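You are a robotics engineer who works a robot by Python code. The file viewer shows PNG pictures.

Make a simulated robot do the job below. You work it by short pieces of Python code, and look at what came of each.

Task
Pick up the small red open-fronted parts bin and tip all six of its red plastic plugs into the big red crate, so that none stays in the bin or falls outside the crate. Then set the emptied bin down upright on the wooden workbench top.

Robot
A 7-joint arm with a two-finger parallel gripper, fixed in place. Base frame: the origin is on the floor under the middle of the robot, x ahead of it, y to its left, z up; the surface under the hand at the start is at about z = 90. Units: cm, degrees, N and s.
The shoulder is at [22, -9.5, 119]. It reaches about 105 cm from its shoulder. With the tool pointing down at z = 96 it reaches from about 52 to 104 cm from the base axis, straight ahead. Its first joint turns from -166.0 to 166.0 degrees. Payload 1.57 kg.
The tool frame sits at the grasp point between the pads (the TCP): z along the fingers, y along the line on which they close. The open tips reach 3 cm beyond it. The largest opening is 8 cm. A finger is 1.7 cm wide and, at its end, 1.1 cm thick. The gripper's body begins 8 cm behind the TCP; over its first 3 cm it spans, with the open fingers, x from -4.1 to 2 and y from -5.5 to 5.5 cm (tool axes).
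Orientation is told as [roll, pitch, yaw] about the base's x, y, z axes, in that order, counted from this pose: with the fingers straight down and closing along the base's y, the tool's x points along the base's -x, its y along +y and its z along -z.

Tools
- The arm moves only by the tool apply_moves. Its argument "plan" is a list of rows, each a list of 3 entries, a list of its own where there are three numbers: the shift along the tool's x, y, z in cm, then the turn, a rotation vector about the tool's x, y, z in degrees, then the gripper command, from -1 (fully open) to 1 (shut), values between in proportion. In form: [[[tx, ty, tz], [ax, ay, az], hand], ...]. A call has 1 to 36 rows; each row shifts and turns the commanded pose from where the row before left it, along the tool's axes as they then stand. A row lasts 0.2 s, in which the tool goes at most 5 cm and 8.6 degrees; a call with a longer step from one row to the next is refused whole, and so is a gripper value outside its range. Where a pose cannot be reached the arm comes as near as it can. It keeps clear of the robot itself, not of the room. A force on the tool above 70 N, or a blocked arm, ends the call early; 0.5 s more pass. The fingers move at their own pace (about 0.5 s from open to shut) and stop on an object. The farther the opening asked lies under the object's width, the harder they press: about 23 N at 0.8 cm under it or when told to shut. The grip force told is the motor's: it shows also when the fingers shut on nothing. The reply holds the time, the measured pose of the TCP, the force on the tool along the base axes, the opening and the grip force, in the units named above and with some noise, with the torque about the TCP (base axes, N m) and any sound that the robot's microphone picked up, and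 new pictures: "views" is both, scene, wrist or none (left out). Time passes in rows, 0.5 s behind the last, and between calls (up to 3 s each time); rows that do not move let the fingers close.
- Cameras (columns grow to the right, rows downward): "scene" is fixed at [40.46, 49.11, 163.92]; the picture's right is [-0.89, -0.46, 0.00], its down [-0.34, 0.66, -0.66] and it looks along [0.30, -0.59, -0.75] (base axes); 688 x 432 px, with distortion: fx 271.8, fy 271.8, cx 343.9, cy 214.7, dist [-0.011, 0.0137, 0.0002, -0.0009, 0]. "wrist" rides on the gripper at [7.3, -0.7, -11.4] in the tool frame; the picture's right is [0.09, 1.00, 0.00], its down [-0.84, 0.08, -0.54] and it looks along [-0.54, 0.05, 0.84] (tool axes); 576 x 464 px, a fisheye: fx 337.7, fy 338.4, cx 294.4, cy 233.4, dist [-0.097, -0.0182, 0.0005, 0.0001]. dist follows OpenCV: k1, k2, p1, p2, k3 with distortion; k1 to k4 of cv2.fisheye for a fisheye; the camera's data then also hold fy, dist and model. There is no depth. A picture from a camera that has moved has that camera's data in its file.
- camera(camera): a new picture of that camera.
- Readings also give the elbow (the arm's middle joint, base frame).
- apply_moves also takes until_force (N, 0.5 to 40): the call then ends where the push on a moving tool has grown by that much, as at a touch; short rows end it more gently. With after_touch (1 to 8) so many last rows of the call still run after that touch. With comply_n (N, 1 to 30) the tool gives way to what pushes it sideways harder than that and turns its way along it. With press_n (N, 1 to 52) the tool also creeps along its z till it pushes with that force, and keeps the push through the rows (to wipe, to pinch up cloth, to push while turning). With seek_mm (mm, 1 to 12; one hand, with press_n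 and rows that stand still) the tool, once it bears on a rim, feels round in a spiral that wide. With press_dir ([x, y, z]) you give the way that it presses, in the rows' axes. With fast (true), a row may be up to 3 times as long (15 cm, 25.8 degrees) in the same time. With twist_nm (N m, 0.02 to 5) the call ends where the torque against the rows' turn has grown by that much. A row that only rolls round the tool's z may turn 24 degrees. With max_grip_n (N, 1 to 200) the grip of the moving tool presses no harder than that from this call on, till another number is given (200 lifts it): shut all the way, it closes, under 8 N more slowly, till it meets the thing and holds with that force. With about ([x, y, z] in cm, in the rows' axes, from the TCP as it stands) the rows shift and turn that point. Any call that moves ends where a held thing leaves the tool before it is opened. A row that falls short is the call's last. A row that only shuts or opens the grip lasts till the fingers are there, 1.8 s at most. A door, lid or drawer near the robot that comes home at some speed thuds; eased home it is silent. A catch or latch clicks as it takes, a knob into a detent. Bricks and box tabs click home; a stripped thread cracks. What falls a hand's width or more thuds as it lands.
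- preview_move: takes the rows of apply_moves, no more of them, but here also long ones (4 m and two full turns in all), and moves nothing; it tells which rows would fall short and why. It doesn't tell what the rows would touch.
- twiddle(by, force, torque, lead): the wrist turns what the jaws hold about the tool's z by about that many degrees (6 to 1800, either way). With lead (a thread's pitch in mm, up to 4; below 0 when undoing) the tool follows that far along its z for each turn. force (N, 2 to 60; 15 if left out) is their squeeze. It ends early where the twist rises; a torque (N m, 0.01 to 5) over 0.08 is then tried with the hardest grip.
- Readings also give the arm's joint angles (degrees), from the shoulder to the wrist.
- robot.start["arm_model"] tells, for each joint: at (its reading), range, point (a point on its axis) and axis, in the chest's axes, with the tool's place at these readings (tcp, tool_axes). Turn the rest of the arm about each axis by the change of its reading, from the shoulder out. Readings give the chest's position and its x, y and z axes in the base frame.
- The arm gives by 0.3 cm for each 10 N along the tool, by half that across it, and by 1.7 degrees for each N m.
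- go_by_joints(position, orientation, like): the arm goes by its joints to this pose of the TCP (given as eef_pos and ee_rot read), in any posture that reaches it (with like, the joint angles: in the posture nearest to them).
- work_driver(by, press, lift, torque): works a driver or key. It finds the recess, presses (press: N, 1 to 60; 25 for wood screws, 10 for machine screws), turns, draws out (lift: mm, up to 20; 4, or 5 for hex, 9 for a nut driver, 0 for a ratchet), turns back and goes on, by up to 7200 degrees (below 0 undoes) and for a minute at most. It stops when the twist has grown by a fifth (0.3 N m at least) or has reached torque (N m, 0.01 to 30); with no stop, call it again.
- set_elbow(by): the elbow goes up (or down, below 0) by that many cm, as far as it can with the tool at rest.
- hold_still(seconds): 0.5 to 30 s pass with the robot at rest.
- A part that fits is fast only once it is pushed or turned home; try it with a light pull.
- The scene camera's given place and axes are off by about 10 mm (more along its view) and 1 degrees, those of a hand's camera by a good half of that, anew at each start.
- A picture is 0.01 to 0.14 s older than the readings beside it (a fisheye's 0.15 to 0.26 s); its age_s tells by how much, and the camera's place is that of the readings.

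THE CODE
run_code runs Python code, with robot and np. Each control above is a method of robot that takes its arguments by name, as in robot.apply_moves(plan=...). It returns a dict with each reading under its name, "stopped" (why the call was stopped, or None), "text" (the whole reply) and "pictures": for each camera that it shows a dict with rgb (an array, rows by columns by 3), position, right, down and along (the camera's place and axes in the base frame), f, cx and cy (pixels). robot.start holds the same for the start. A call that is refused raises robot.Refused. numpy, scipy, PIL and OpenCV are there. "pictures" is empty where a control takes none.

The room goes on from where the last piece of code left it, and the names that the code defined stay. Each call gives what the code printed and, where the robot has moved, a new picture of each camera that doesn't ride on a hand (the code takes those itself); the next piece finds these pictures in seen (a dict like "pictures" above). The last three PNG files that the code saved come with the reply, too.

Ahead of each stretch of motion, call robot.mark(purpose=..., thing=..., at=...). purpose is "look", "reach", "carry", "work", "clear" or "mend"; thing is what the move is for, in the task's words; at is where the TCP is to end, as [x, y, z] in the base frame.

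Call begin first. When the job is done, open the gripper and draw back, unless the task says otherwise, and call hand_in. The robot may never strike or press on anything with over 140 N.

Request:
begin()

```text
The code runs in /workdir/runs/start0.
clock: 0.0
eef_pos: [37.3, 34.06, 138.38]
ee_rot: [0.0, -0.1, 0.0]
wrist_force: [-0.1, 0.1, 0.0]
torque: [0.03, -0.01, -0.04]
gripper_width: 8.0
finger_force: 0.1
joint angles: [-70.7, 4.3, -0.1, 93.3, -30.4, 99.0, 40.3]
elbow: [24.45, -2.46, 162.0]
chest position: [22.15, 0.02, 118.98]
chest axes: [[1.0, 0.0004, -0.0007], [-0.0004, 1.0, -0.0001], [0.0007, 0.0001, 1.0]]
at 0 s; pictures: scene
```

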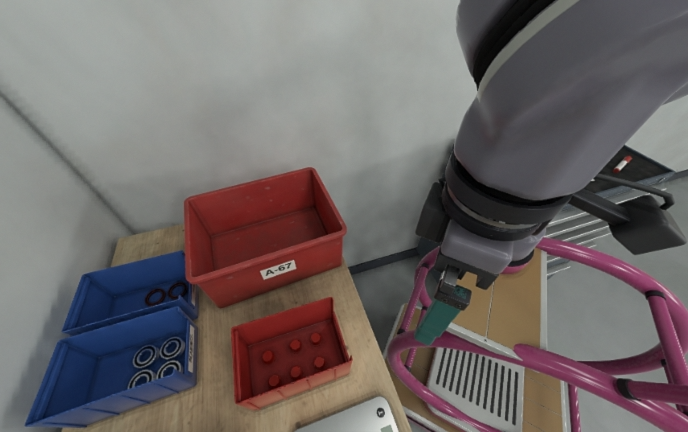

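```python
import numpy as np, cv2
from PIL import Image
s=robot.start
print(s.keys())
for k,v in s.items():
    if k!='pictures': print(k, v)
for k,v in s['pictures'].items():
    print(k,{a:b for a,b in v.items() if a!='rgb'})
w=robot.camera(camera='wrist')
print(w['text'])
pw=w['pictures']['wrist']
print({a:b for a,b in pw.items() if a!='rgb'})
Image.fromarray(pw['rgb']).save('w0.png')
ps=s['pictures']['scene']
Image.fromarray(ps['rgb']).crop((0,140,430,432)).resize((1720,1168),Image.BICUBIC).save('s0.png')
```

```text
dict_keys(['stopped', 'text', 'clock', 'eef_pos', 'ee_rot', 'wrist_force', 'torque', 'gripper_width', 'finger_force', 'joint angles', 'elbow', 'chest position', 'chest axes', 'pictures', 'arm_model'])
stopped None
text clock: 0.0
eef_pos: [37.3, 34.06, 138.38]
ee_rot: [0.0, -0.1, 0.0]
wrist_force: [-0.1, 0.1, 0.0]
torque: [0.03, -0.01, -0.04]
gripper_width: 8.0
finger_force: 0.1
joint angles: [-70.7, 4.3, -0.1, 93.3, -30.4, 99.0, 40.3]
elbow: [24.45, -2.46, 162.0]
chest position: [22.15, 0.02, 118.98]
chest axes: [[1.0, 0.0004, -0.0007], [-0.0004, 1.0, -0.0001], [0.0007, 0.0001, 1.0]]
clock 0.0
eef_pos [37.3, 34.06, 138.38]
ee_rot [0.0, -0.1, 0.0]
wrist_force [-0.1, 0.1, 0.0]
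torque [0.03, -0.01, -0.04]
gripper_width 8.0
finger_force 0.1
joint angles [-70.7, 4.3, -0.1, 93.3, -30.4, 99.0, 40.3]
elbow [24.45, -2.46, 162.0]
chest position [22.15, 0.02, 118.98]
chest axes [[1.0, 0.0004, -0.0007], [-0.0004, 1.0, -0.0001], [0.0007, 0.0001, 1.0]]
arm_model {'at': [-70.71, 4.31, -0.06, 93.31, -30.36, 99.02, 40.26], 'range': [[-164.0, 164.0], [-84.0, 118.0], [-147.0, 147.0], [2.0, 147.0], [-164.0, 164.0], [-164.0, 164.0], [-172.0, 172.0]], 'point': [[-0.07, -9.51, -14.94], [-0.08, -9.51, 0.06], [0.23, -8.59, 13.06], [2.31, -2.62, 43.1], [6.53, 9.42, 45.49], [15.14, 33.93, 42.02], [15.15, 33.93, 35.02]], 'axis': [[0.0007, 0.0001, -1.0], [-0.9439, 0.3303, -0.0006], [0.0241, 0.0708, 0.9972], [-0.9435, 0.3313, -0.0007], [0.3285, 0.9352, -0.1322], [-0.5595, 0.6606, -0.5005], [0.0008, 0.0002, -1.0]], 'slides': [False, False, False, False, False, False, False], 'tcp': [15.16, 33.93, 19.52], 'tool_axes': [[-1.0, -0.0005, -0.0008], [-0.0005, 1.0, 0.0002], [0.0008, 0.0002, -1.0]]}
scene {'position': array([ 40.46,  49.11, 163.92]), 'right': array([-0.8894, -0.4572,  0.    ]), 'down': array([-0.3418,  0.6649, -0.6641]), 'along': array([ 0.3036, -0.5906, -0.7477]), 'f': 271.8, 'cx': 343.9, 'cy': 214.7, 'fy': 271.8, 'dist': array([-0.011 ,  0.0137,  0.0002, -0.0009,  0.    ]), 'model': 'radial', 'age_s': 0.058}
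wrist {'position': array([ 30.23,  33.16, 149.75]), 'right': array([-9.110e-02,  9.959e-01, -9.000e-04]), 'down': array([0.8376, 0.0771, 0.541 ]), 'along': array([ 0.5388,  0.0485, -0.841 ]), 'f': 337.7, 'cx': 294.4, 'cy': 233.4, 'fy': 338.4, 'dist': array([-0.097 , -0.0182,  0.0005,  0.0001]), 'model': 'fisheye', 'age_s': 0.242}
taken
{'position': array([ 30.23,  33.16, 149.75]), 'right': array([-9.110e-02,  9.959e-01, -9.000e-04]), 'down': array([0.8376, 0.0771, 0.541 ]), 'along': array([ 0.5388,  0.0485, -0.841 ]), 'f': 337.7, 'cx': 294.4, 'cy': 233.4, 'fy': 338.4, 'dist': array([-0.097 , -0.0182,  0.0005,  0.0001]), 'model': 'fisheye', 'age_s': 0.242}
at 0 s; pictures: w0.png, s0.png
```

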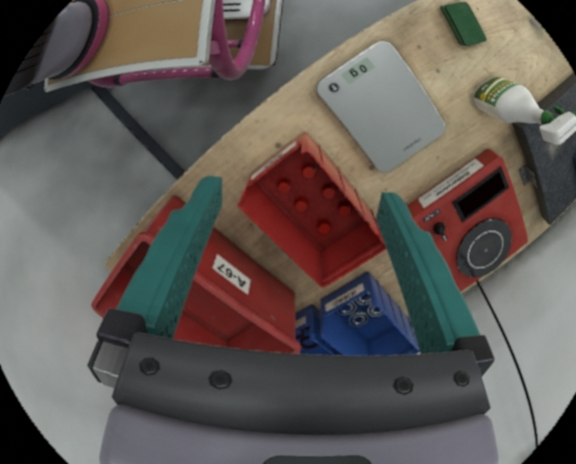

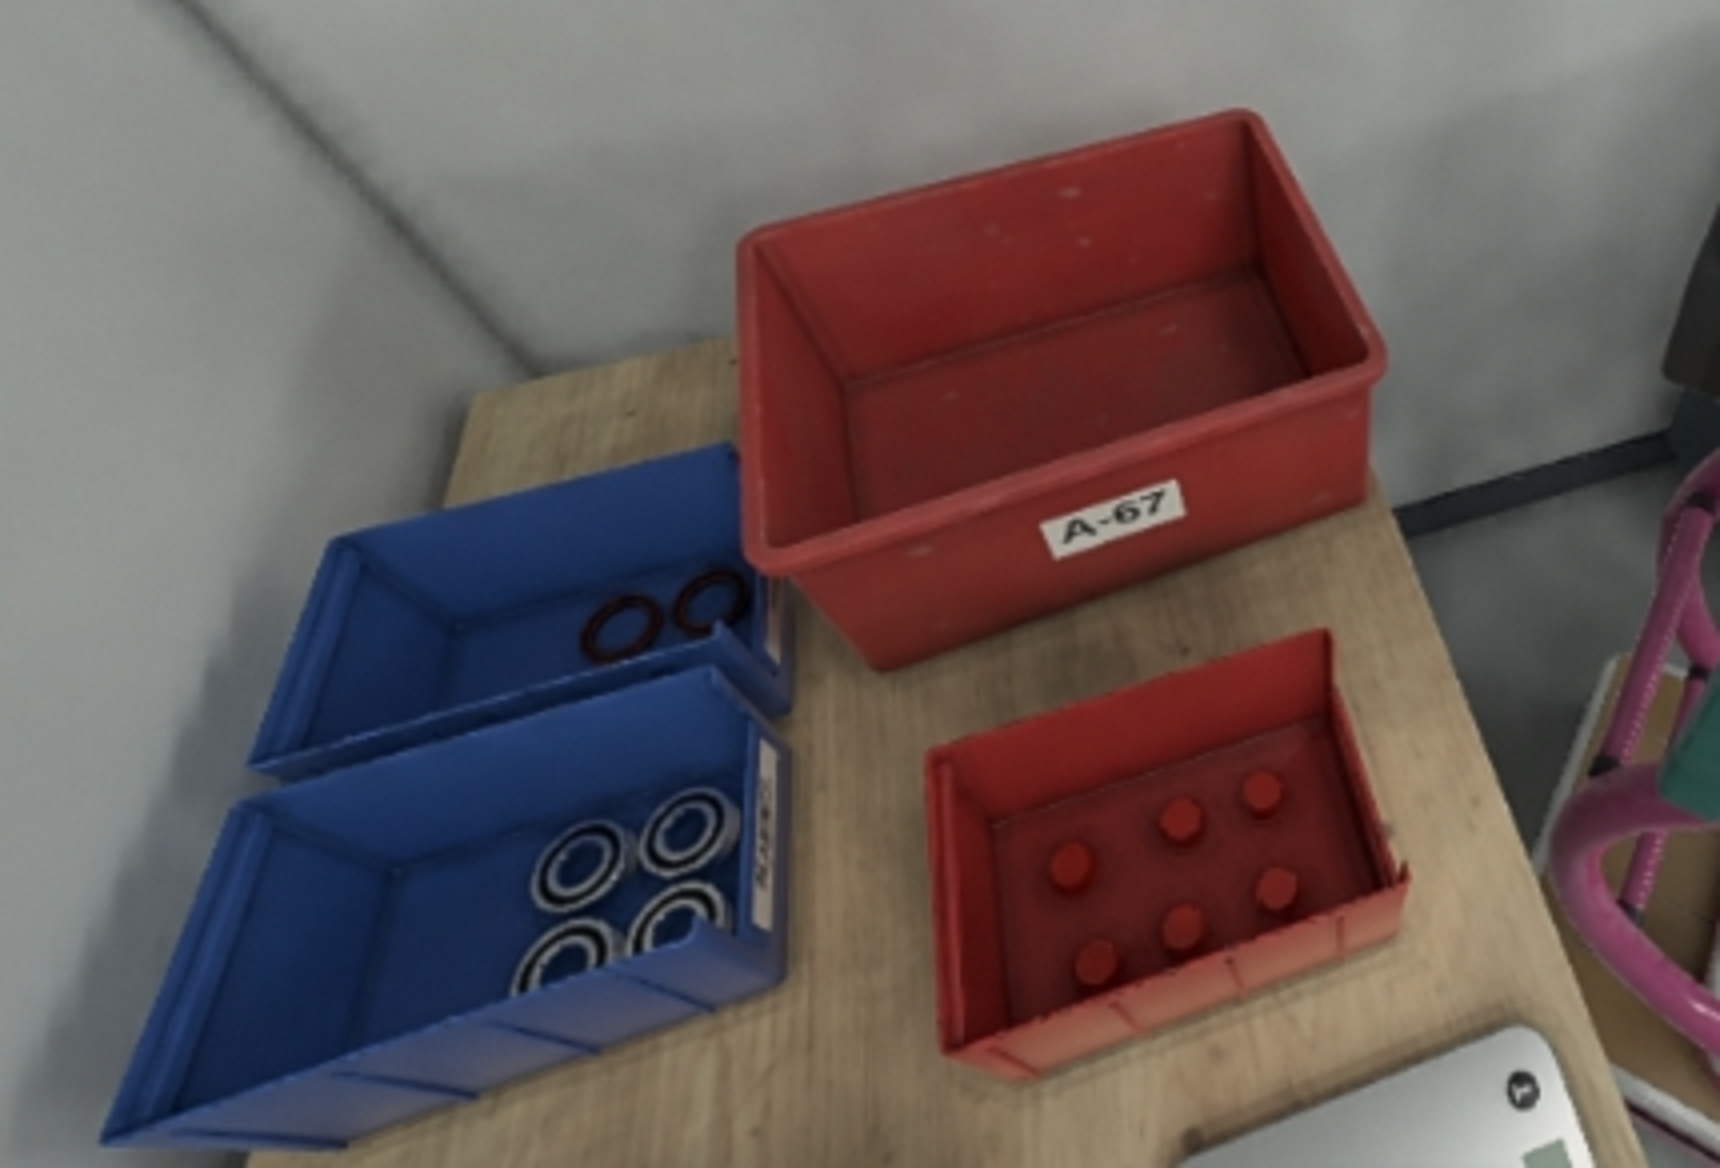

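```python
from scipy.spatial.transform import Rotation as Rot
def ray(p,uv):
    K=np.array([[p['f'],0,p['cx']],[0,p['fy'],p['cy']],[0,0,1.]])
    pt=np.array(uv,float).reshape(-1,1,2)
    if p['model']=='fisheye':
        n=cv2.fisheye.undistortPoints(pt,K,np.array(p['dist']).reshape(4,1)).reshape(-1,2)
    else:
        n=cv2.undistortPoints(pt,K,np.array(p['dist'])).reshape(-1,2)
    d=n[:,:1]*p['right']+n[:,1:]*p['down']+p['along']
    d/=np.linalg.norm(d,axis=1,keepdims=True)
    return d[0] if len(d)==1 else d
def proj(p,X):
    X=np.atleast_2d(np.array(X,float))-p['position']
    c=np.stack([X@p['right'],X@p['down'],X@p['along']],1)
    K=np.array([[p['f'],0,p['cx']],[0,p['fy'],p['cy']],[0,0,1.]])
    if p['model']=='fisheye':
        r=np.hypot(c[:,0],c[:,1]); th=np.arctan2(r,c[:,2]); k=p['dist']
        td=th*(1+k[0]*th**2+k[1]*th**4+k[2]*th**6+k[3]*th**8)
        sc=td/np.maximum(r,1e-9)
        return np.stack([c[:,0]*sc*p['f']+p['cx'],c[:,1]*sc*p['fy']+p['cy']],1)
    u,_=cv2.projectPoints(c.reshape(-1,1,3),np.zeros(3),np.zeros(3),K,np.array(p['dist']))
    return u.reshape(-1,2)
def onz(p,uv,z):
    d=ray(p,uv); return p['position']+d*(z-p['position'][2])/d[2]
def tri(obs):
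    A=np.zeros((3,3));b=np.zeros(3)
    for p,uv in obs:
        d=ray(p,uv);M=np.eye(3)-np.outer(d,d);A+=M;b+=M@p['position']
    X=np.linalg.solve(A,b)
    return X,[np.round(proj(p,X)[0]-uv,1) for p,uv in obs]
def crop(p,box,sc,name,grid=20,gamma=0.8):
    im=p['rgb'][box[1]:box[3],box[0]:box[2]]
    im=(255*(im/255.)**gamma).astype(np.uint8)
    im=cv2.resize(im,None,fx=sc,fy=sc,interpolation=cv2.INTER_CUBIC)
    if grid:
      for x in range((box[0]//grid+1)*grid,box[2],grid):
        X=int((x-box[0]+.5)*sc);cv2.line(im,(X,0),(X,12),(255,255,0),1);cv2.putText(im,str(x),(X-14,26),0,.45,(255,255,0),1)
        for y in range((box[1]//grid+1)*grid,box[3],grid):
            cv2.circle(im,(X,int((y-box[1]+.5)*sc)),1,(255,255,0),-1)
      for y in range((box[1]//grid+1)*grid,box[3],grid):
        Y=int((y-box[1]+.5)*sc);cv2.line(im,(0,Y),(12,Y),(255,255,0),1);cv2.putText(im,str(y),(14,Y+4),0,.45,(255,255,0),1)
    Image.fromarray(im).save(name)
def avg(cam,n=6):
    ps_=[robot.camera(camera=cam)['pictures'][cam] for i in range(n)]
    p=dict(ps_[-1]);p['rgb']=np.mean([q['rgb'].astype(float) for q in ps_],0).round().astype(np.uint8);return p
pw=avg('wrist');ps=avg('scene')
crop(pw,(220,115,400,305),7,'a.png')
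crop(ps,(215,285,375,420),9,'b.png')
crop(pw,(80,170,330,370),6,'c.png')
```

```text
at 0 s; pictures: a.png, b.png, c.png
```

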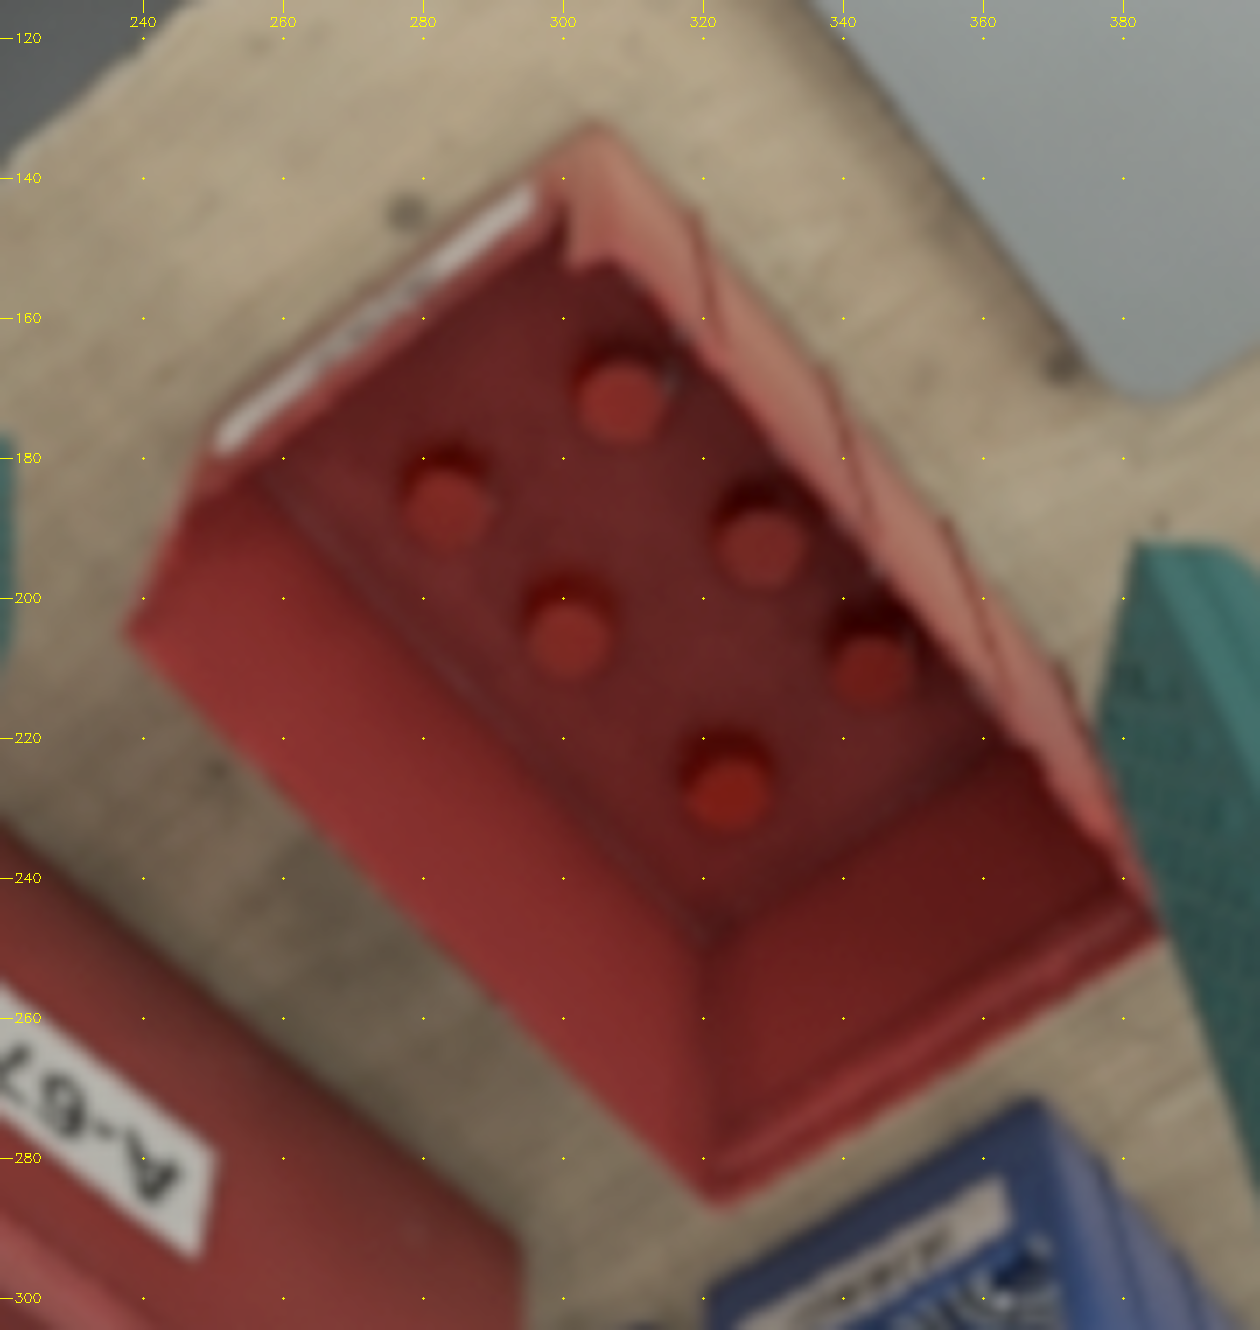

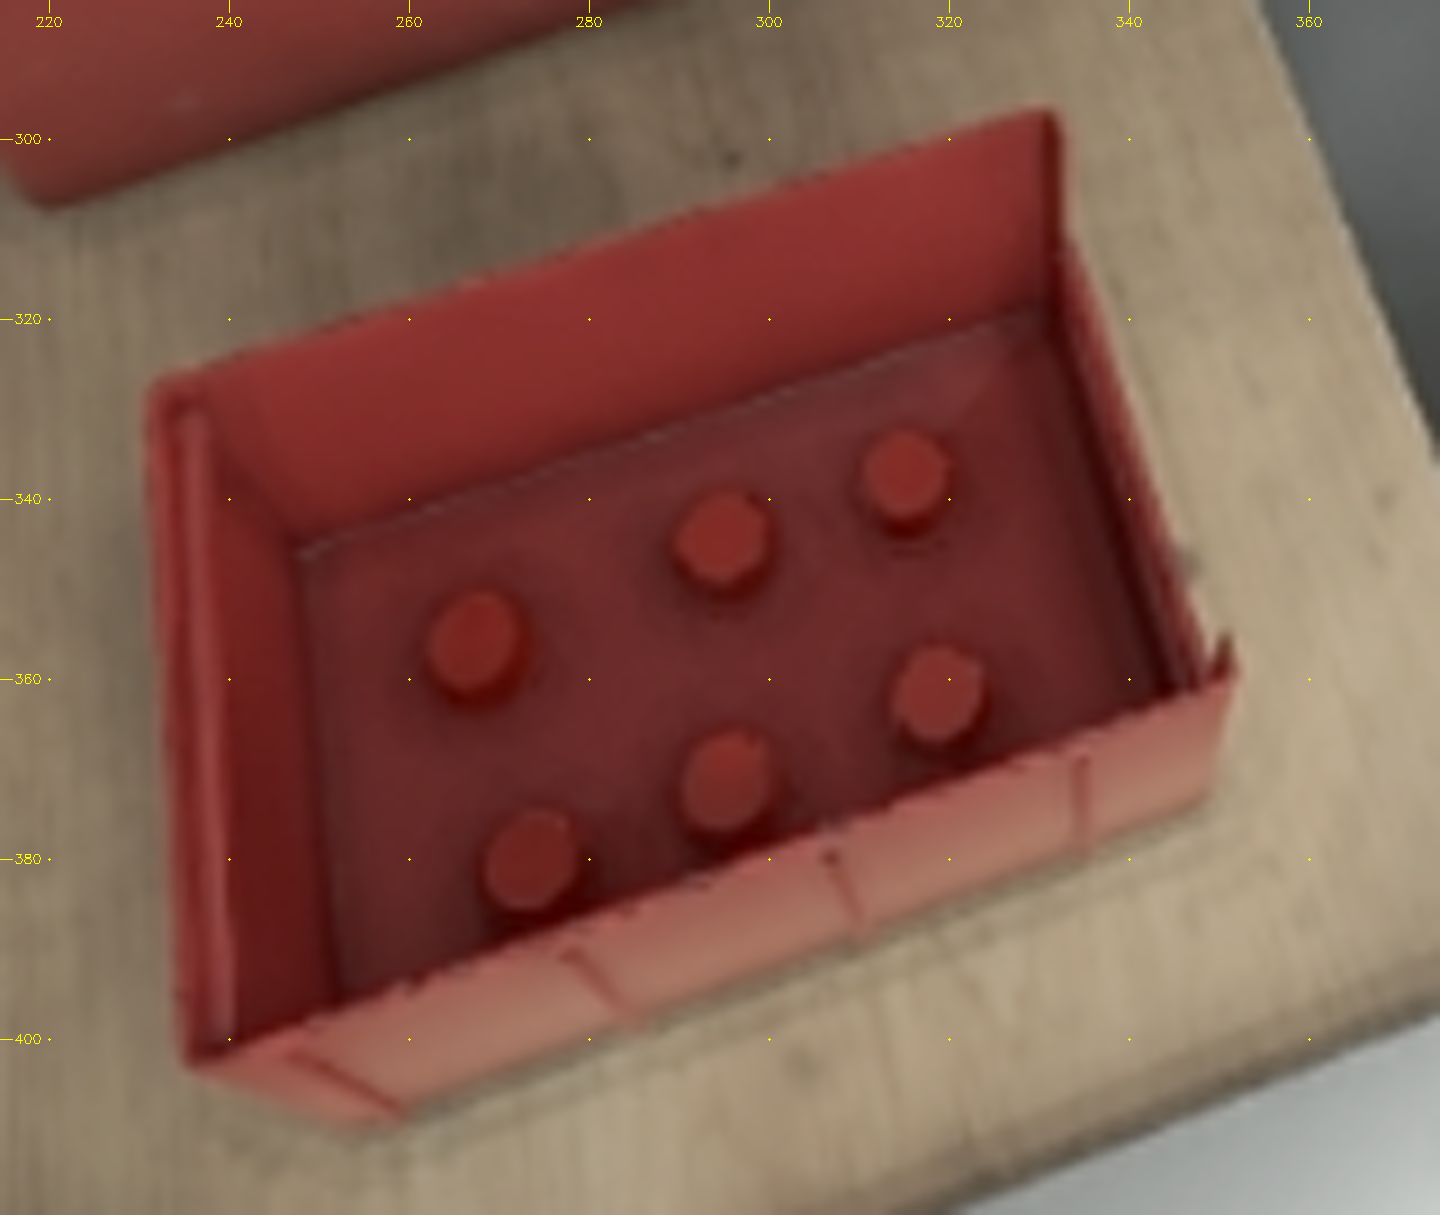

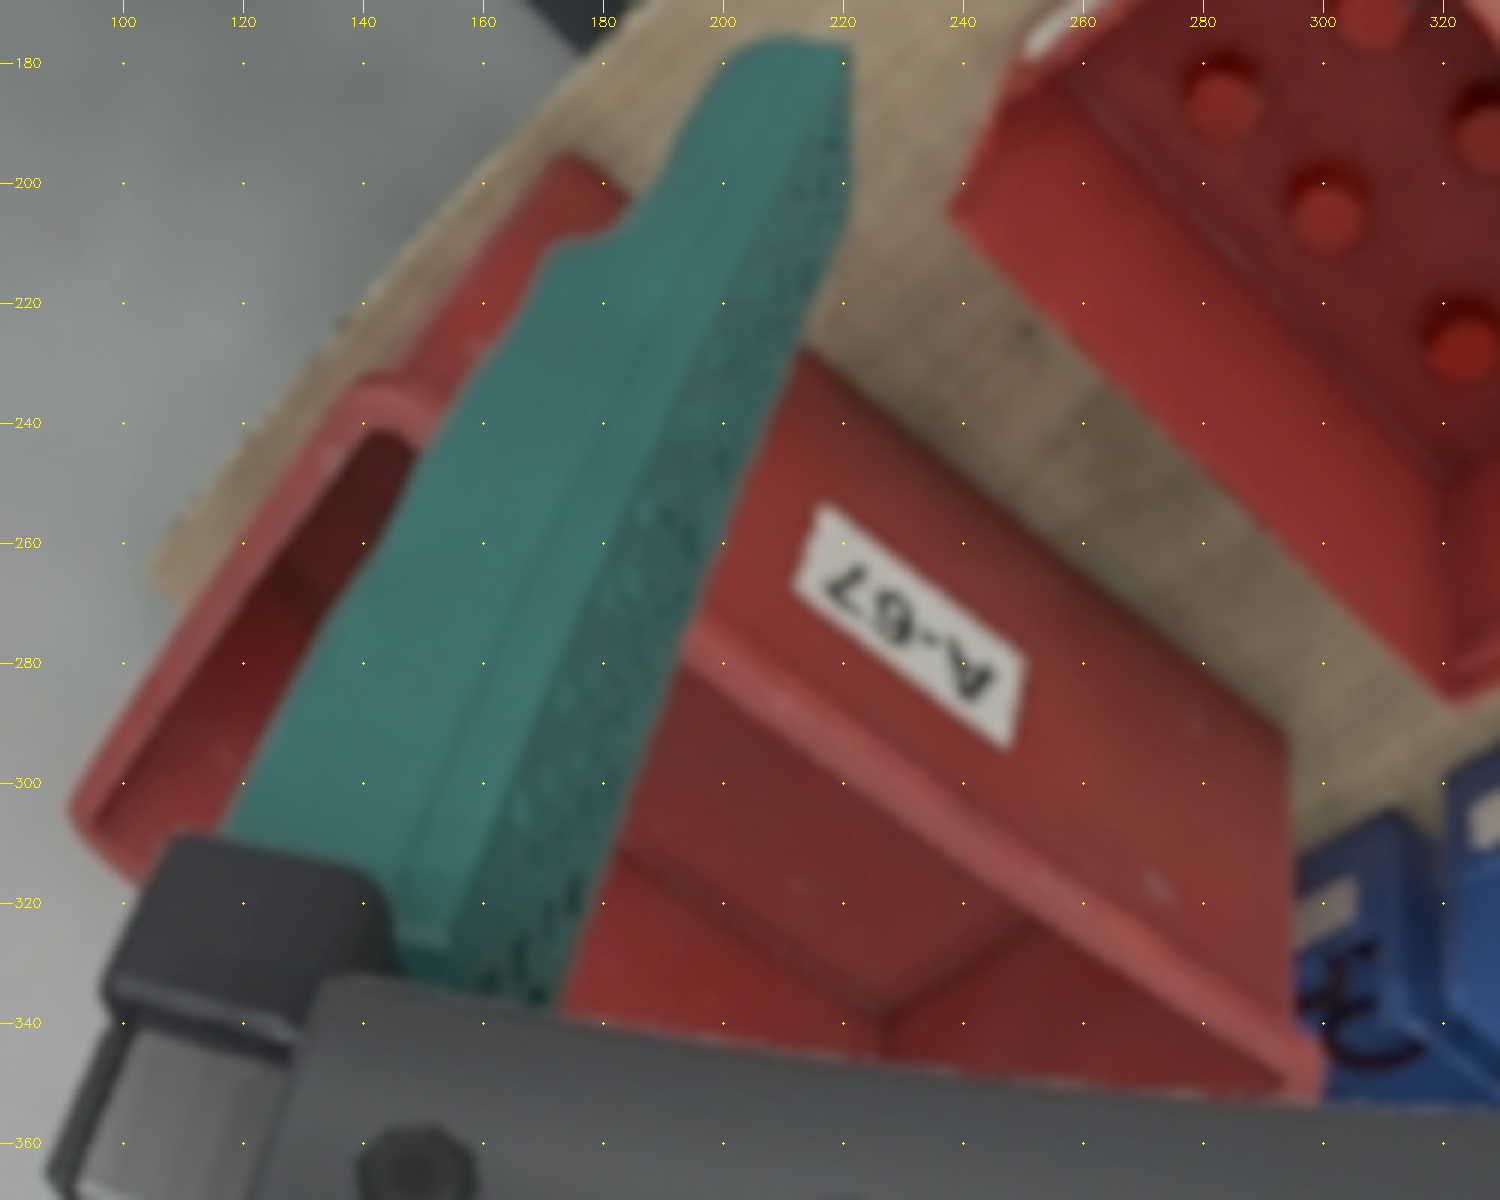

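```python
M={
'plugA':((283,187),(315.2,337)),
'plugB':((300.7,205),(294.5,344.5)),
'plugC':((323.5,228),(267.3,355.7)),
'plugD':((308,172),(319,361.5)),
'plugE':((328,192.5),(295,371)),
'plugF':((343.7,210),(273.5,380)),
'bin top front far':((237.5,204.5),(331.5,296.5)),
'bin top back far':((322,287),(231,327.5)),
'bin top back near':((386,248),(235,402.7)),
'bin top front near':((301,153),(351,355)),
'bin bottom front near':((305,131.5),(349,373)),
'floor back far':((321,247),(247.5,346)),
'knot1':((251,224.5),(295.7,302.3)),
'knot2':((277.7,145),(346,347)),
'crate bottom near left':((294,292),(220,307.5)),
'crate bottom near right':((174,195),(342,264)),
'label a':((216.5,253),(296,269)),
'label b':((250.3,279),(263.5,279.7)),
'label c':((248,294.5),(260,270.5)),
'label d':((211.3,267.5),(294.3,259.7)),
'crate top near right':((141,233),(345.5,231)),
'crate top far right':((91,305),(312.5,167.5)),
'crate top near left':((300,346),(187.5,281)),
}
for k,(a,b) in M.items():
    X,e=tri([(pw,a),(ps,b)]);print(k,X.round(1),e)
crop(ps,(170,155,360,320),7,'b.png')
```

```text
plugA [56.5 33.2 94. ] [array([-1.4,  1.3]), array([0.4, 1.5])]
plugB [60.2 36.8 93.4] [array([-1.3,  1.2]), array([0.3, 1.5])]
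plugC [64.5 41.8 93.8] [array([-0.8,  0.8]), array([0.2, 1. ])]
plugD [52.8 37.4 94.4] [array([-1.,  1.]), array([0.3, 1.2])]
plugE [56.7 41.5 94. ] [array([-1.1,  1.1]), array([0.4, 1.4])]
plugF [60.1 45.2 93.8] [array([-0.8,  0.8]), array([0.2, 1. ])]
bin top front far [ 55.3  26.2 104.2] [array([-2.2,  2. ]), array([0.4, 2.1])]
bin top back far [ 71.9  41.9 102.8] [array([-1.2,  1.1]), array([0.1, 1.4])]
bin top back near [ 61.5  51.8 103.5] [array([-0.6,  0.6]), array([0.1, 0.9])]
bin top front near [ 45.8  35.3 104.8] [array([-1.4,  1.4]), array([0.5, 1.5])]
bin bottom front near [45.7 36.2 93.5] [array([-1.1,  1.1]), array([0.5, 1.3])]
floor back far [70.9 42.2 91.4] [array([-1.5,  1.4]), array([0.3, 1.9])]
knot1 [66.6 27.2 91.5] [array([-1.6,  1.4]), array([0.2, 1.6])]
knot2 [48.7 31.6 93.3] [array([-1.6,  1.6]), array([0.6, 1.7])]
crate bottom near left [84.6 37.8 91. ] [array([-1. ,  0.9]), array([0.1, 1.1])]
crate bottom near right [60.5 11.2 92.4] [array([-2.1,  1.7]), array([0.2, 1.8])]
label a [69.6 21.2 98. ] [array([-1.4,  1.1]), array([0.1, 1.3])]
label b [75.3 28.  98.2] [array([-1.4,  1.2]), array([0.1, 1.5])]
label c [ 75.1  28.  103.2] [array([-1.7,  1.4]), array([0.1, 1.7])]
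label d [ 69.4  21.1 102.7] [array([-1.4,  1.1]), array([0. , 1.3])]
crate top near right [ 60.2   9.8 107.1] [array([-2.4,  1.8]), array([-0.,  2.])]
crate top far right [ 83.  -10.3 105.6] [array([-1.7,  1.1]), array([-0.3,  1.7])]
crate top near left [ 86.6  39.  106. ] [array([-1.9,  1.7]), array([0. , 2.4])]
at 0 s; pictures: b.png
```

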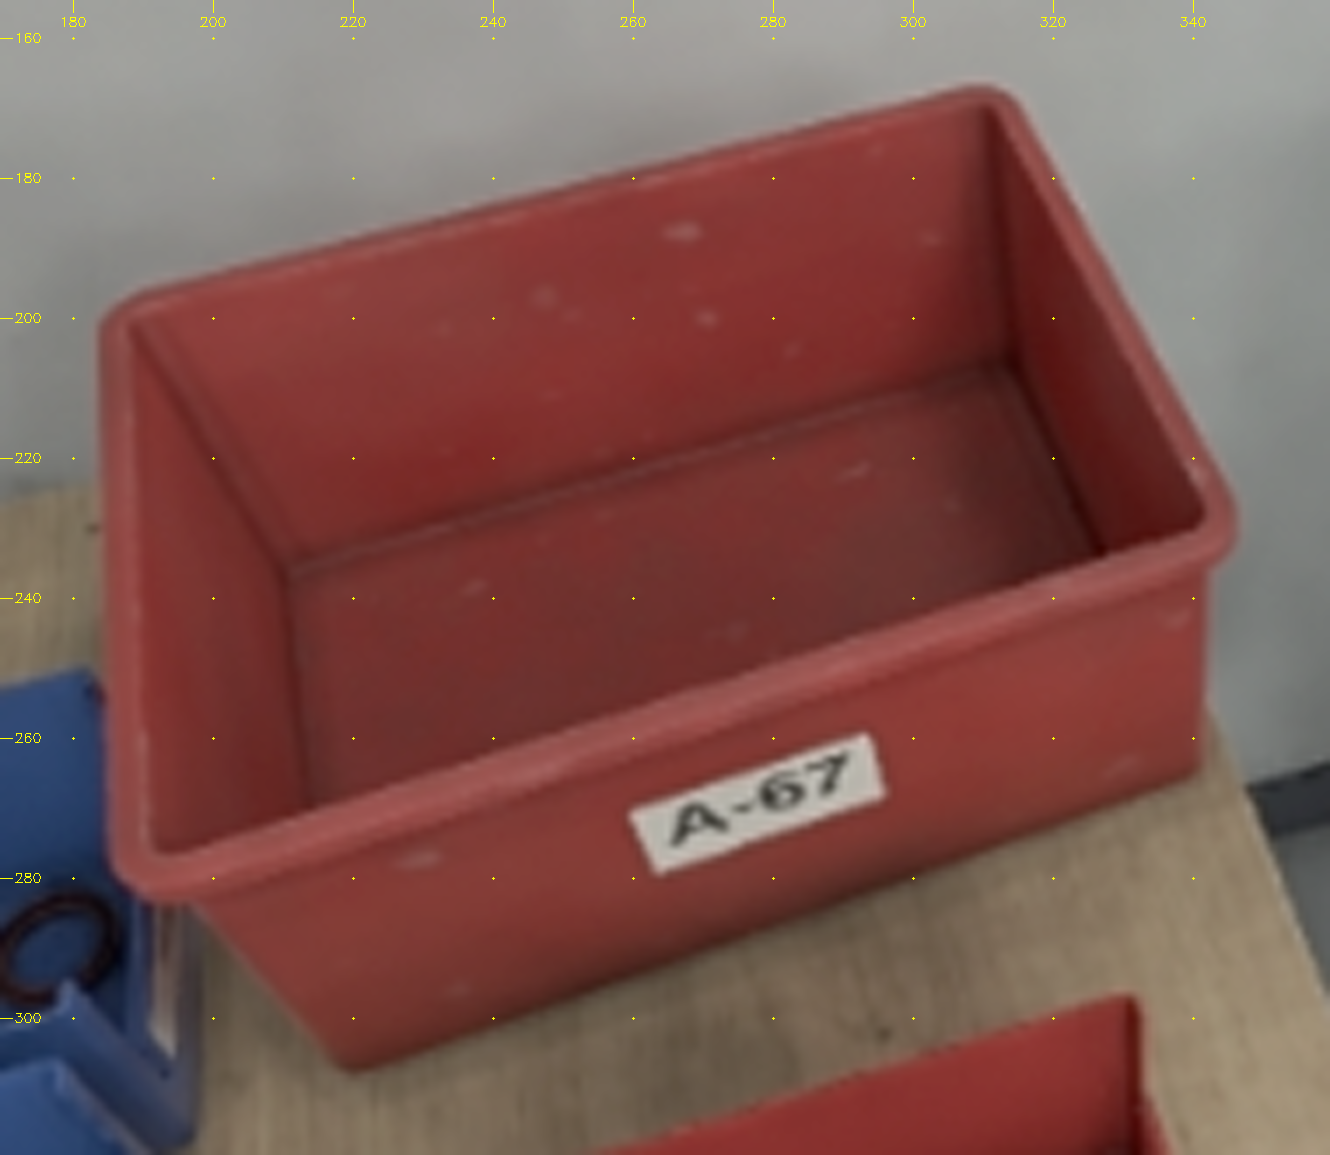

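```python
from scipy.optimize import least_squares
def adj(p,x):
    q=dict(p);R=Rot.from_rotvec(np.radians(x[3:6])).as_matrix()
    q['position']=p['position']+x[:3]
    for k in('right','down','along'): q[k]=R@p[k]
    return q
M['crate top near right']=((143,241),(341.5,228.5))
M['crate top far right']=((95,307),(310.5,169.5))
M['crate top near left']=((294,349),(192,276.5))
keys=list(M)
X0=np.array([tri([(pw,M[k][0]),(ps,M[k][1])])[0] for k in keys])
tab=['knot1','knot2','bin bottom front near','crate bottom near left','crate bottom near right']
groups=[[k for k in keys if k.startswith('plug')],[k for k in keys if k.startswith('bin top')],[k for k in keys if k.startswith('crate top')],['label a','label b'],['label c','label d']]
def res(x):
    a=adj(pw,x[:6]);b=adj(ps,x[6:12]);zt=x[12];X=x[13:].reshape(-1,3)
    r=[x[:3]/.35,x[3:6]/.35,x[6:9]/.7,x[9:12]/.6,[(zt-90)/.5]]
    r.append(((proj(a,X)-np.array([M[k][0] for k in keys]))/.6).ravel())
    r.append(((proj(b,X)-np.array([M[k][1] for k in keys]))/.6).ravel())
    r.append([(X[keys.index(k),2]-zt)/.2 for k in tab])
    for g in groups:
        z=np.array([X[keys.index(k),2] for k in g]);r.append((z-z.mean())/.1)
    return np.concatenate(r)
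o=least_squares(res,np.r_[np.zeros(12),90,X0.ravel()])
print(o.cost,o.x[:13].round(2))
for k,X in zip(keys,o.x[13:].reshape(-1,3)):print(k,X.round(1))
pwA=adj(pw,o.x[:6]);psA=adj(ps,o.x[6:12]);zt=o.x[12]
P={k:X for k,X in zip(keys,o.x[13:].reshape(-1,3))}
zc=P['crate top near left'][2]
print('crate far left',onz(psA,(189,199.5),zc).round(1))
for n,uv in dict(edge1=(345,265),edge2=(412,431),corner=(117,238),back=(62,431)).items():print(n,onz(psA,uv,zt).round(1))
for n,uv in dict(base1=(352,274),base2=(418,256)).items():print(n,onz(psA,uv,0).round(1))
zb=P['bin top back far'][2]
for uv in[(246.5,401.5),(277.5,390.5),(307,379.5),(335,369)]:print('rib top',onz(psA,uv,zb-1.2).round(1))
for uv in[(259.5,408),(285,398.5),(310,388),(335,379)]:print('rib bottom',onz(psA,uv,zt).round(1))
for uv in[(318.5,145),(337,167),(354.5,189),(371,209.5)]:print('rib bottom w',onz(pwA,uv,zt).round(1))
for uv in[(316,90),(387,40),(447,128),(384,173)]:print('scale',onz(pwA,uv,zt+1.5).round(1))
for uv in[(195,320),(178,306),(57,341),(27,424)]:print('blue',onz(psA,uv,zb).round(1))
```

```text
8.065520625687705 [-7.000e-02 -1.300e-01  1.100e-01 -7.000e-02 -1.300e-01  1.600e-01
  3.000e-01  5.300e-01 -5.300e-01  3.200e-01 -1.100e-01 -4.900e-01
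  9.004e+01]
plugA [57.4 33.3 91.6]
plugB [61.  37.1 91.6]
plugC [65.7 42.2 91.7]
plugD [53.8 37.7 91.6]
plugE [57.7 42.  91.6]
plugF [61.2 45.7 91.6]
bin top front far [ 56.2  26.1 102.1]
bin top back far [ 72.6  42.2 102.1]
bin top back near [ 62.4  52.5 102.1]
bin top front near [ 46.6  35.4 102.1]
bin bottom front near [46.4 36.4 90.1]
floor back far [71.9 42.5 89.7]
knot1 [67.4 27.3 90. ]
knot2 [49.6 31.6 90.1]
crate bottom near left [85.4 38.  90. ]
crate bottom near right [61.5 10.6 90.1]
label a [70.2 21.2 97. ]
label b [76.2 28.  97. ]
label c [ 75.9  28.1 102. ]
label d [ 69.9  21.2 102. ]
crate top near right [ 61.7  10.2 107.1]
crate top far right [ 81.7  -7.3 107. ]
crate top near left [ 86.1  38.1 107. ]
crate far left [106.4  20.3 107. ]
edge1 [60.5 10.4 90. ]
edge2 [29.8 40.  90. ]
corner [133.5  35.3  90. ]
back [95.7 72.4 90. ]
base1 [ 77.3 -33.6   0. ]
base2 [ 41.7 -67.2   0. ]
rib top [ 61.   51.4 100.9]
rib top [ 56.8  47.3 100.9]
rib top [ 52.6  43.1 100.9]
rib top [ 48.5  39.  100.9]
rib bottom [61.1 51.3 90. ]
rib bottom [57.1 47.4 90. ]
rib bottom [53.1 43.1 90. ]
rib bottom [48.8 38.9 90. ]
rib bottom w [48.8 39.1 90. ]
rib bottom w [52.9 43.2 90. ]
rib bottom w [57.1 47.4 90. ]
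rib bottom w [61.3 51.7 90. ]
scale [38.1 37.4 91.5]
scale [26.3 48.7 91.5]
scale [40.8 63.5 91.5]
scale [52.3 52.3 91.5]
blue [ 81.   44.6 102.1]
blue [ 87.1  44.  102.1]
blue [103.7  60.7 102.1]
blue [ 93.2  70.5 102.1]
at 0 s; pictures: none, as the robot has not moved
```

```python
am=s['arm_model'];C=np.array(s['chest position']);CA=np.array(s['chest axes']).T
def fk(q,full=False):
    R=np.eye(3);t=np.zeros(3);pts=[];axs=[]
    for i in range(7):
        a=np.array(am['axis'][i]);a=a/np.linalg.norm(a);p=np.array(am['point'][i])
        pts.append(C+CA@(R@p+t));axs.append(CA@R@a)
        Ri=Rot.from_rotvec(a*np.radians(q[i]-am['at'][i])).as_matrix()
        t=t+R@(p-Ri@p);R=R@Ri
    X=C+CA@(R@np.array(am['tcp'])+t);T=CA@R@np.array(am['tool_axes']).T
    return (X,T,np.array(pts),np.array(axs)) if full else (X,T)
R0=np.diag([-1.,1,-1])
def Rof(e): return Rot.from_euler('xyz',e,degrees=True).as_matrix()@R0
def eul(R): return Rot.from_matrix(R@R0.T).as_euler('xyz',degrees=True)
def ik(q,X,T,n=30):
    q=np.array(q,float);lo,hi=np.array(am['range']).T
    for _ in range(n):
        x,t,p,a=fk(q,True)
        e=np.r_[X-x,30*Rot.from_matrix(T@t.T).as_rotvec()]
        if np.linalg.norm(e)<.01:break
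        J=np.vstack([np.cross(a,x-p).T,30*a.T])
        dq=J.T@np.linalg.solve(J@J.T+1*np.eye(6),e)
        q=np.clip(q+np.degrees(dq)*min(1,.2/np.abs(dq).max()),lo,hi)
    return q,np.linalg.norm(e)
Xs=np.array(s['eef_pos']);Ts=Rof(s['ee_rot'])
im=ps['rgb'].copy();sc=3
im=cv2.resize((255*(im/255.)**.7).astype(np.uint8),None,fx=sc,fy=sc,interpolation=cv2.INTER_CUBIC)
def dots(im,p,Xl,col,sc):
    for u in proj(p,Xl): cv2.circle(im,(int((u[0]+.5)*sc),int((u[1]+.5)*sc)),3,col,-1)
tl=lambda L:[Xs+Ts@np.array(l) for l in L]
dots(im,psA,tl([[0,4,3],[0,-4,3],[0,0,0]]),(255,255,0),sc)
dots(im,psA,tl([[x,y,z] for x in(-4.1,2) for y in(-5.5,5.5) for z in(-8,-11)]),(0,255,0),sc)
dots(im,psA,tl([[7.3,-.7,-11.4]]),(255,0,0),sc)
dots(im,psA,tl([[5*np.cos(a),5*np.sin(a),-15.5] for a in np.arange(0,6.28,.2)]),(0,255,255),sc)
Image.fromarray(im[:,1000:]).save('a.png')
```

```text
at 0 s; pictures: a.png
```

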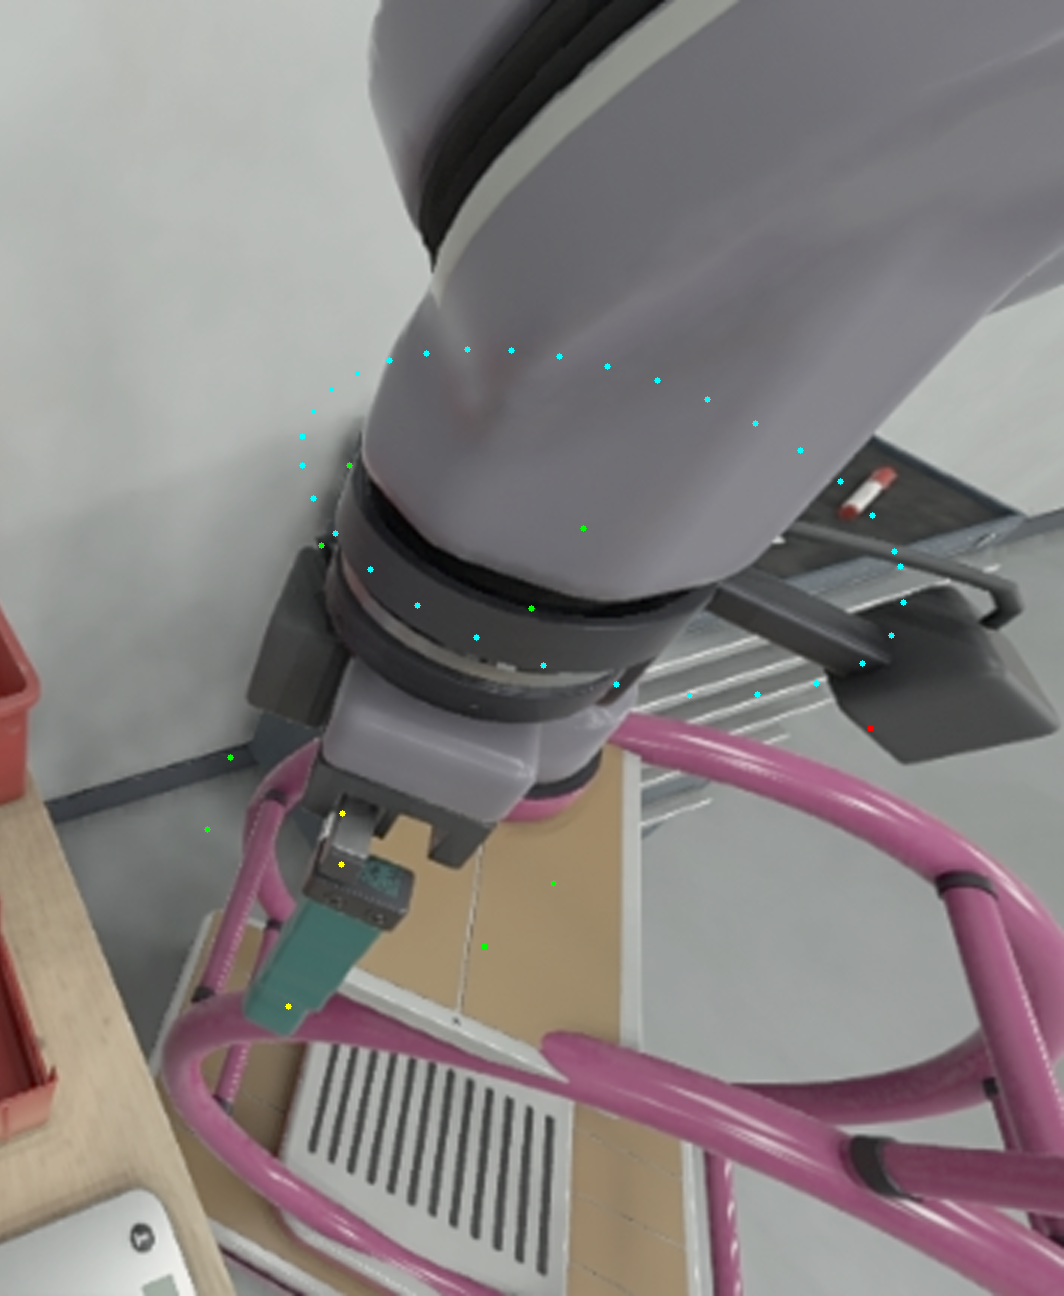

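```python
from scipy.spatial.transform import Slerp
from scipy.interpolate import PchipInterpolator
W=np.array([0,0,1.])
def binR(head,tilt=0):
    f=np.array([-np.cos(np.radians(head)),-np.sin(np.radians(head)),0]);v=np.cross(W,f)
    return np.stack([f,v,W],1)@Rot.from_euler('y',tilt,degrees=True).as_matrix()
def gripR(t):
    t=np.radians(t);return np.array([[np.cos(t),0,np.sin(t)],[0,-1,0],[np.sin(t),0,-np.cos(t)]]).T
LEAN=25
def rows(X,T,poses,g):
    out=[]
    if np.isscalar(g): g=[g]*len(poses)
    for (x,t),gg in zip(poses,g):
        out.append([(T.T@(x-X)).tolist(),np.degrees(Rot.from_matrix(T.T@t).as_rotvec()).tolist(),float(gg)]);X,T=x,t
    return out
def sim(q,poses,every=2):
    for i,(x,t) in enumerate(poses):
        q0=q;q,e=ik(q,x,t);_,_,p,a=fk(q,True)
        if i%every==0 or i==len(poses)-1:print(i,x.round(1),q.round(0),'dq',np.abs(q-q0).max().round(0),'e',round(e,2),'elb',p[3].round(0),'wr',p[5].round(0))
    return q
def line(a,b,n):
    sl=Slerp([0,1],Rot.from_matrix([a[1],b[1]]))
    return [(a[0]+(b[0]-a[0])*k,sl(k).as_matrix()) for k in np.arange(1,n+1)/n]
cc=np.array([84,15.3,0])
for side in(1,-1):
    print('side',side)
    B=binR(45);G=np.array([59.85,39.85,99.3])+side*7.15*B[:,1];TG=B@gripR(LEAN)
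    pre=G-TG[:,2]*12
    q=sim(np.array(s['joint angles']),line((Xs,Ts),(pre,TG),10)+line((pre,TG),(G,TG),3),6)
    B2=binR(48.5);Pp=cc+side*7.15*B2[:,1]+2*B2[:,0]+W*122
    up=G+W*21
    path=line((G,TG),(up,TG),5)+line((up,TG),(Pp,B2@gripR(LEAN)),8)+[(Pp,binR(48.5,a)@gripR(LEAN)) for a in np.arange(7,141,7)]
    sim(q,path)
print(tri([(pwA,(230,72)),(psA,(393,355))]))
```

```text
side 1
0 [ 40.4  34.5 135.6] [-68.   8.  -2.  94. -27.  97.  32.] dq 8.0 e 0.0 elb [ 26.  -0. 162.] wr [ 41.  35. 158.]
6 [ 59.1  37.1 118.6] [-51.  37.  -2.  77. -27. 102. -14.] dq 7.0 e 0.0 elb [ 40.  13. 152.] wr [ 65.  41. 140.]
12 [64.9 34.8 99.3] [-45.  56.   1.  72. -28.  92. -26.] dq 7.0 e 0.0 elb [ 49.  18. 140.] wr [ 72.  42. 120.]
0 [ 64.9  34.8 103.5] [-45.  53.   1.  72. -30.  97. -28.] dq 5.0 e 0.0 elb [ 48.  17. 142.] wr [ 72.  42. 124.]
2 [ 64.9  34.8 111.9] [-46.  47.   0.  69. -34. 108. -34.] dq 6.0 e 0.0 elb [ 46.  15. 146.] wr [ 72.  42. 132.]
4 [ 64.9  34.8 120.3] [-46.  44.  -0.  63. -42. 122. -42.] dq 8.0 e 0.0 elb [ 45.  14. 148.] wr [ 72.  42. 141.]
6 [ 70.7  28.4 120.7] [-40.  44.  -2.  62. -45. 123. -50.] dq 4.0 e 0.0 elb [ 47.  11. 148.] wr [ 77.  35. 141.]
8 [ 76.5  21.9 121.2] [-34.  45.  -3.  59. -48. 125. -59.] dq 5.0 e 0.0 elb [ 50.   9. 147.] wr [ 83.  29. 142.]
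10 [ 82.2  15.5 121.6] [-28.  49.  -5.  52. -53. 129. -70.] dq 6.0 e 0.0 elb [ 53.   7. 145.] wr [ 89.  23. 142.]
12 [ 88.    9.1 122. ] [-22.  55.  -8.  38. -60. 138. -86.] dq 9.0 e 0.0 elb [ 57.   4. 141.] wr [ 94.  16. 142.]
14 [ 88.    9.1 122. ] [-17.  45.   0.  55. -40. 108. -65.] dq 14.0 e 0.0 elb [ 54.   1. 147.] wr [ 91.  12. 144.]
16 [ 88.    9.1 122. ] [-12.  37.   5.  69. -26.  85. -56.] dq 11.0 e 0.0 elb [ 51.  -3. 151.] wr [ 87.   8. 144.]
18 [ 88.    9.1 122. ] [ -6.  31.  10.  81. -12.  63. -54.] dq 10.0 e 0.0 elb [ 48.  -6. 154.] wr [ 84.   4. 144.]
20 [ 88.    9.1 122. ] [  3.  28.  18.  91.   5.  44. -60.] dq 9.0 e 0.01 elb [ 46. -10. 156.] wr [ 80.   0. 141.]
22 [ 88.    9.1 122. ] [ 18.  28.  34. 100.  26.  27. -75.] dq 11.0 e 0.0 elb [ 45. -15. 156.] wr [ 77.  -3. 138.]
24 [ 88.    9.1 122. ] [ 40.  40.  62. 107.  45.   8. -95.] dq 15.0 e 0.0 elb [ 47. -26. 151.] wr [ 75.  -5. 134.]
26 [ 88.    9.1 122. ] [  50.   66.   84.  112.   41.  -12. -102.] dq 13.0 e 0.0 elb [ 51. -37. 137.] wr [ 74.  -7. 129.]
28 [ 88.    9.1 122. ] [  51.   88.   94.  115.   28.  -19. -105.] dq 11.0 e 0.01 elb [ 53. -41. 121.] wr [ 73.  -8. 123.]
30 [ 88.    9.1 122. ] [  49.  107.  101.  114.   14.  -17. -110.] dq 9.0 e 0.0 elb [ 53. -38. 107.] wr [ 73.  -7. 118.]
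32 [ 88.    9.1 122. ] [  45.  118.  109.  112.   -6.   -7. -110.] dq 14.0 e 3.92 elb [ 53. -34. 100.] wr [ 75.  -6. 116.]
side -1
0 [ 39.4  35.5 135.6] [-69.   8.  -1.  93. -28.  97.  34.] dq 6.0 e 0.0 elb [ 26.   0. 161.] wr [ 40.  36. 158.]
6 [ 52.1  44.2 118.6] [-58.  39.   1.  72. -27. 103.  -6.] dq 7.0 e 0.0 elb [ 38.  16. 150.] wr [ 57.  48. 140.]
12 [54.8 44.9 99.3] [-54.  58.   5.  67. -27.  95. -16.] dq 8.0 e 0.0 elb [ 44.  22. 139.] wr [ 62.  52. 120.]
0 [ 54.8  44.9 103.5] [-54.  55.   5.  67. -29.  99. -18.] dq 5.0 e 0.0 elb [ 44.  22. 141.] wr [ 62.  52. 124.]
2 [ 54.8  44.9 111.9] [-55.  50.   5.  64. -34. 111. -23.] dq 6.0 e 0.0 elb [ 42.  20. 144.] wr [ 62.  52. 132.]
4 [ 54.8  44.9 120.3] [-55.  47.   4.  57. -41. 125. -30.] dq 8.0 e 0.0 elb [ 41.  19. 146.] wr [ 62.  52. 141.]
6 [ 60.4  38.3 120.7] [-49.  43.   3.  63. -42. 122. -36.] dq 3.0 e 0.0 elb [ 43.  15. 148.] wr [ 67.  45. 141.]
8 [ 66.1  31.7 121.2] [-43.  41.   2.  66. -44. 121. -44.] dq 4.0 e 0.0 elb [ 45.  12. 149.] wr [ 73.  39. 142.]
10 [ 71.7  25.1 121.6] [-36.  41.   0.  65. -47. 121. -52.] dq 4.0 e 0.0 elb [ 48.   9. 149.] wr [ 78.  32. 142.]
12 [ 77.3  18.5 122. ] [-30.  43.  -1.  62. -50. 123. -62.] dq 5.0 e 0.0 elb [ 50.   7. 148.] wr [ 84.  26. 142.]
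14 [ 77.3  18.5 122. ] [-27.  35.   2.  74. -35.  99. -49.] dq 12.0 e 0.0 elb [ 47.   3. 152.] wr [ 80.  22. 144.]
16 [ 77.3  18.5 122. ] [-23.  28.   5.  85. -23.  76. -42.] dq 11.0 e 0.0 elb [ 44.   0. 156.] wr [ 77.  18. 144.]
18 [ 77.3  18.5 122. ] [-18.  22.   8.  96. -10.  54. -40.] dq 11.0 e 0.0 elb [ 41.  -3. 158.] wr [ 73.  14. 144.]
20 [ 77.3  18.5 122. ] [-10.  18.  15. 106.   8.  34. -47.] dq 10.0 e 0.0 elb [ 39.  -5. 159.] wr [ 70.  10. 141.]
22 [ 77.3  18.5 122. ] [ 12.  19.  37. 115.  39.  14. -70.] dq 17.0 e 0.0 elb [ 39. -10. 159.] wr [ 67.   7. 138.]
24 [ 77.3  18.5 122. ] [ 41.  41.  78. 122.  49. -16. -82.] dq 16.0 e 0.01 elb [ 47. -26. 151.] wr [ 65.   4. 134.]
26 [ 77.3  18.5 122. ] [ 44.  64.  89. 128.  35. -35. -77.] dq 10.0 e 0.0 elb [ 53. -34. 138.] wr [ 63.   2. 129.]
28 [ 77.3  18.5 122. ] [ 44.  82.  92. 130.  18. -44. -76.] dq 9.0 e 0.0 elb [ 56. -36. 125.] wr [ 62.   2. 123.]
30 [ 77.3  18.5 122. ] [ 43.  98.  93. 130.  -1. -44. -77.] dq 10.0 e 0.0 elb [ 56. -36. 113.] wr [ 63.   2. 118.]
32 [ 77.3  18.5 122. ] [ 41. 115.  96. 127. -25. -36. -77.] dq 13.0 e 0.0 elb [ 54. -33. 101.] wr [ 64.   3. 112.]
(array([38.17844914, 16.57705122, 55.36280962]), [array([ 4., -3.]), array([-1.3, -4.2])])
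at 0 s; pictures: none, as the robot has not moved
```

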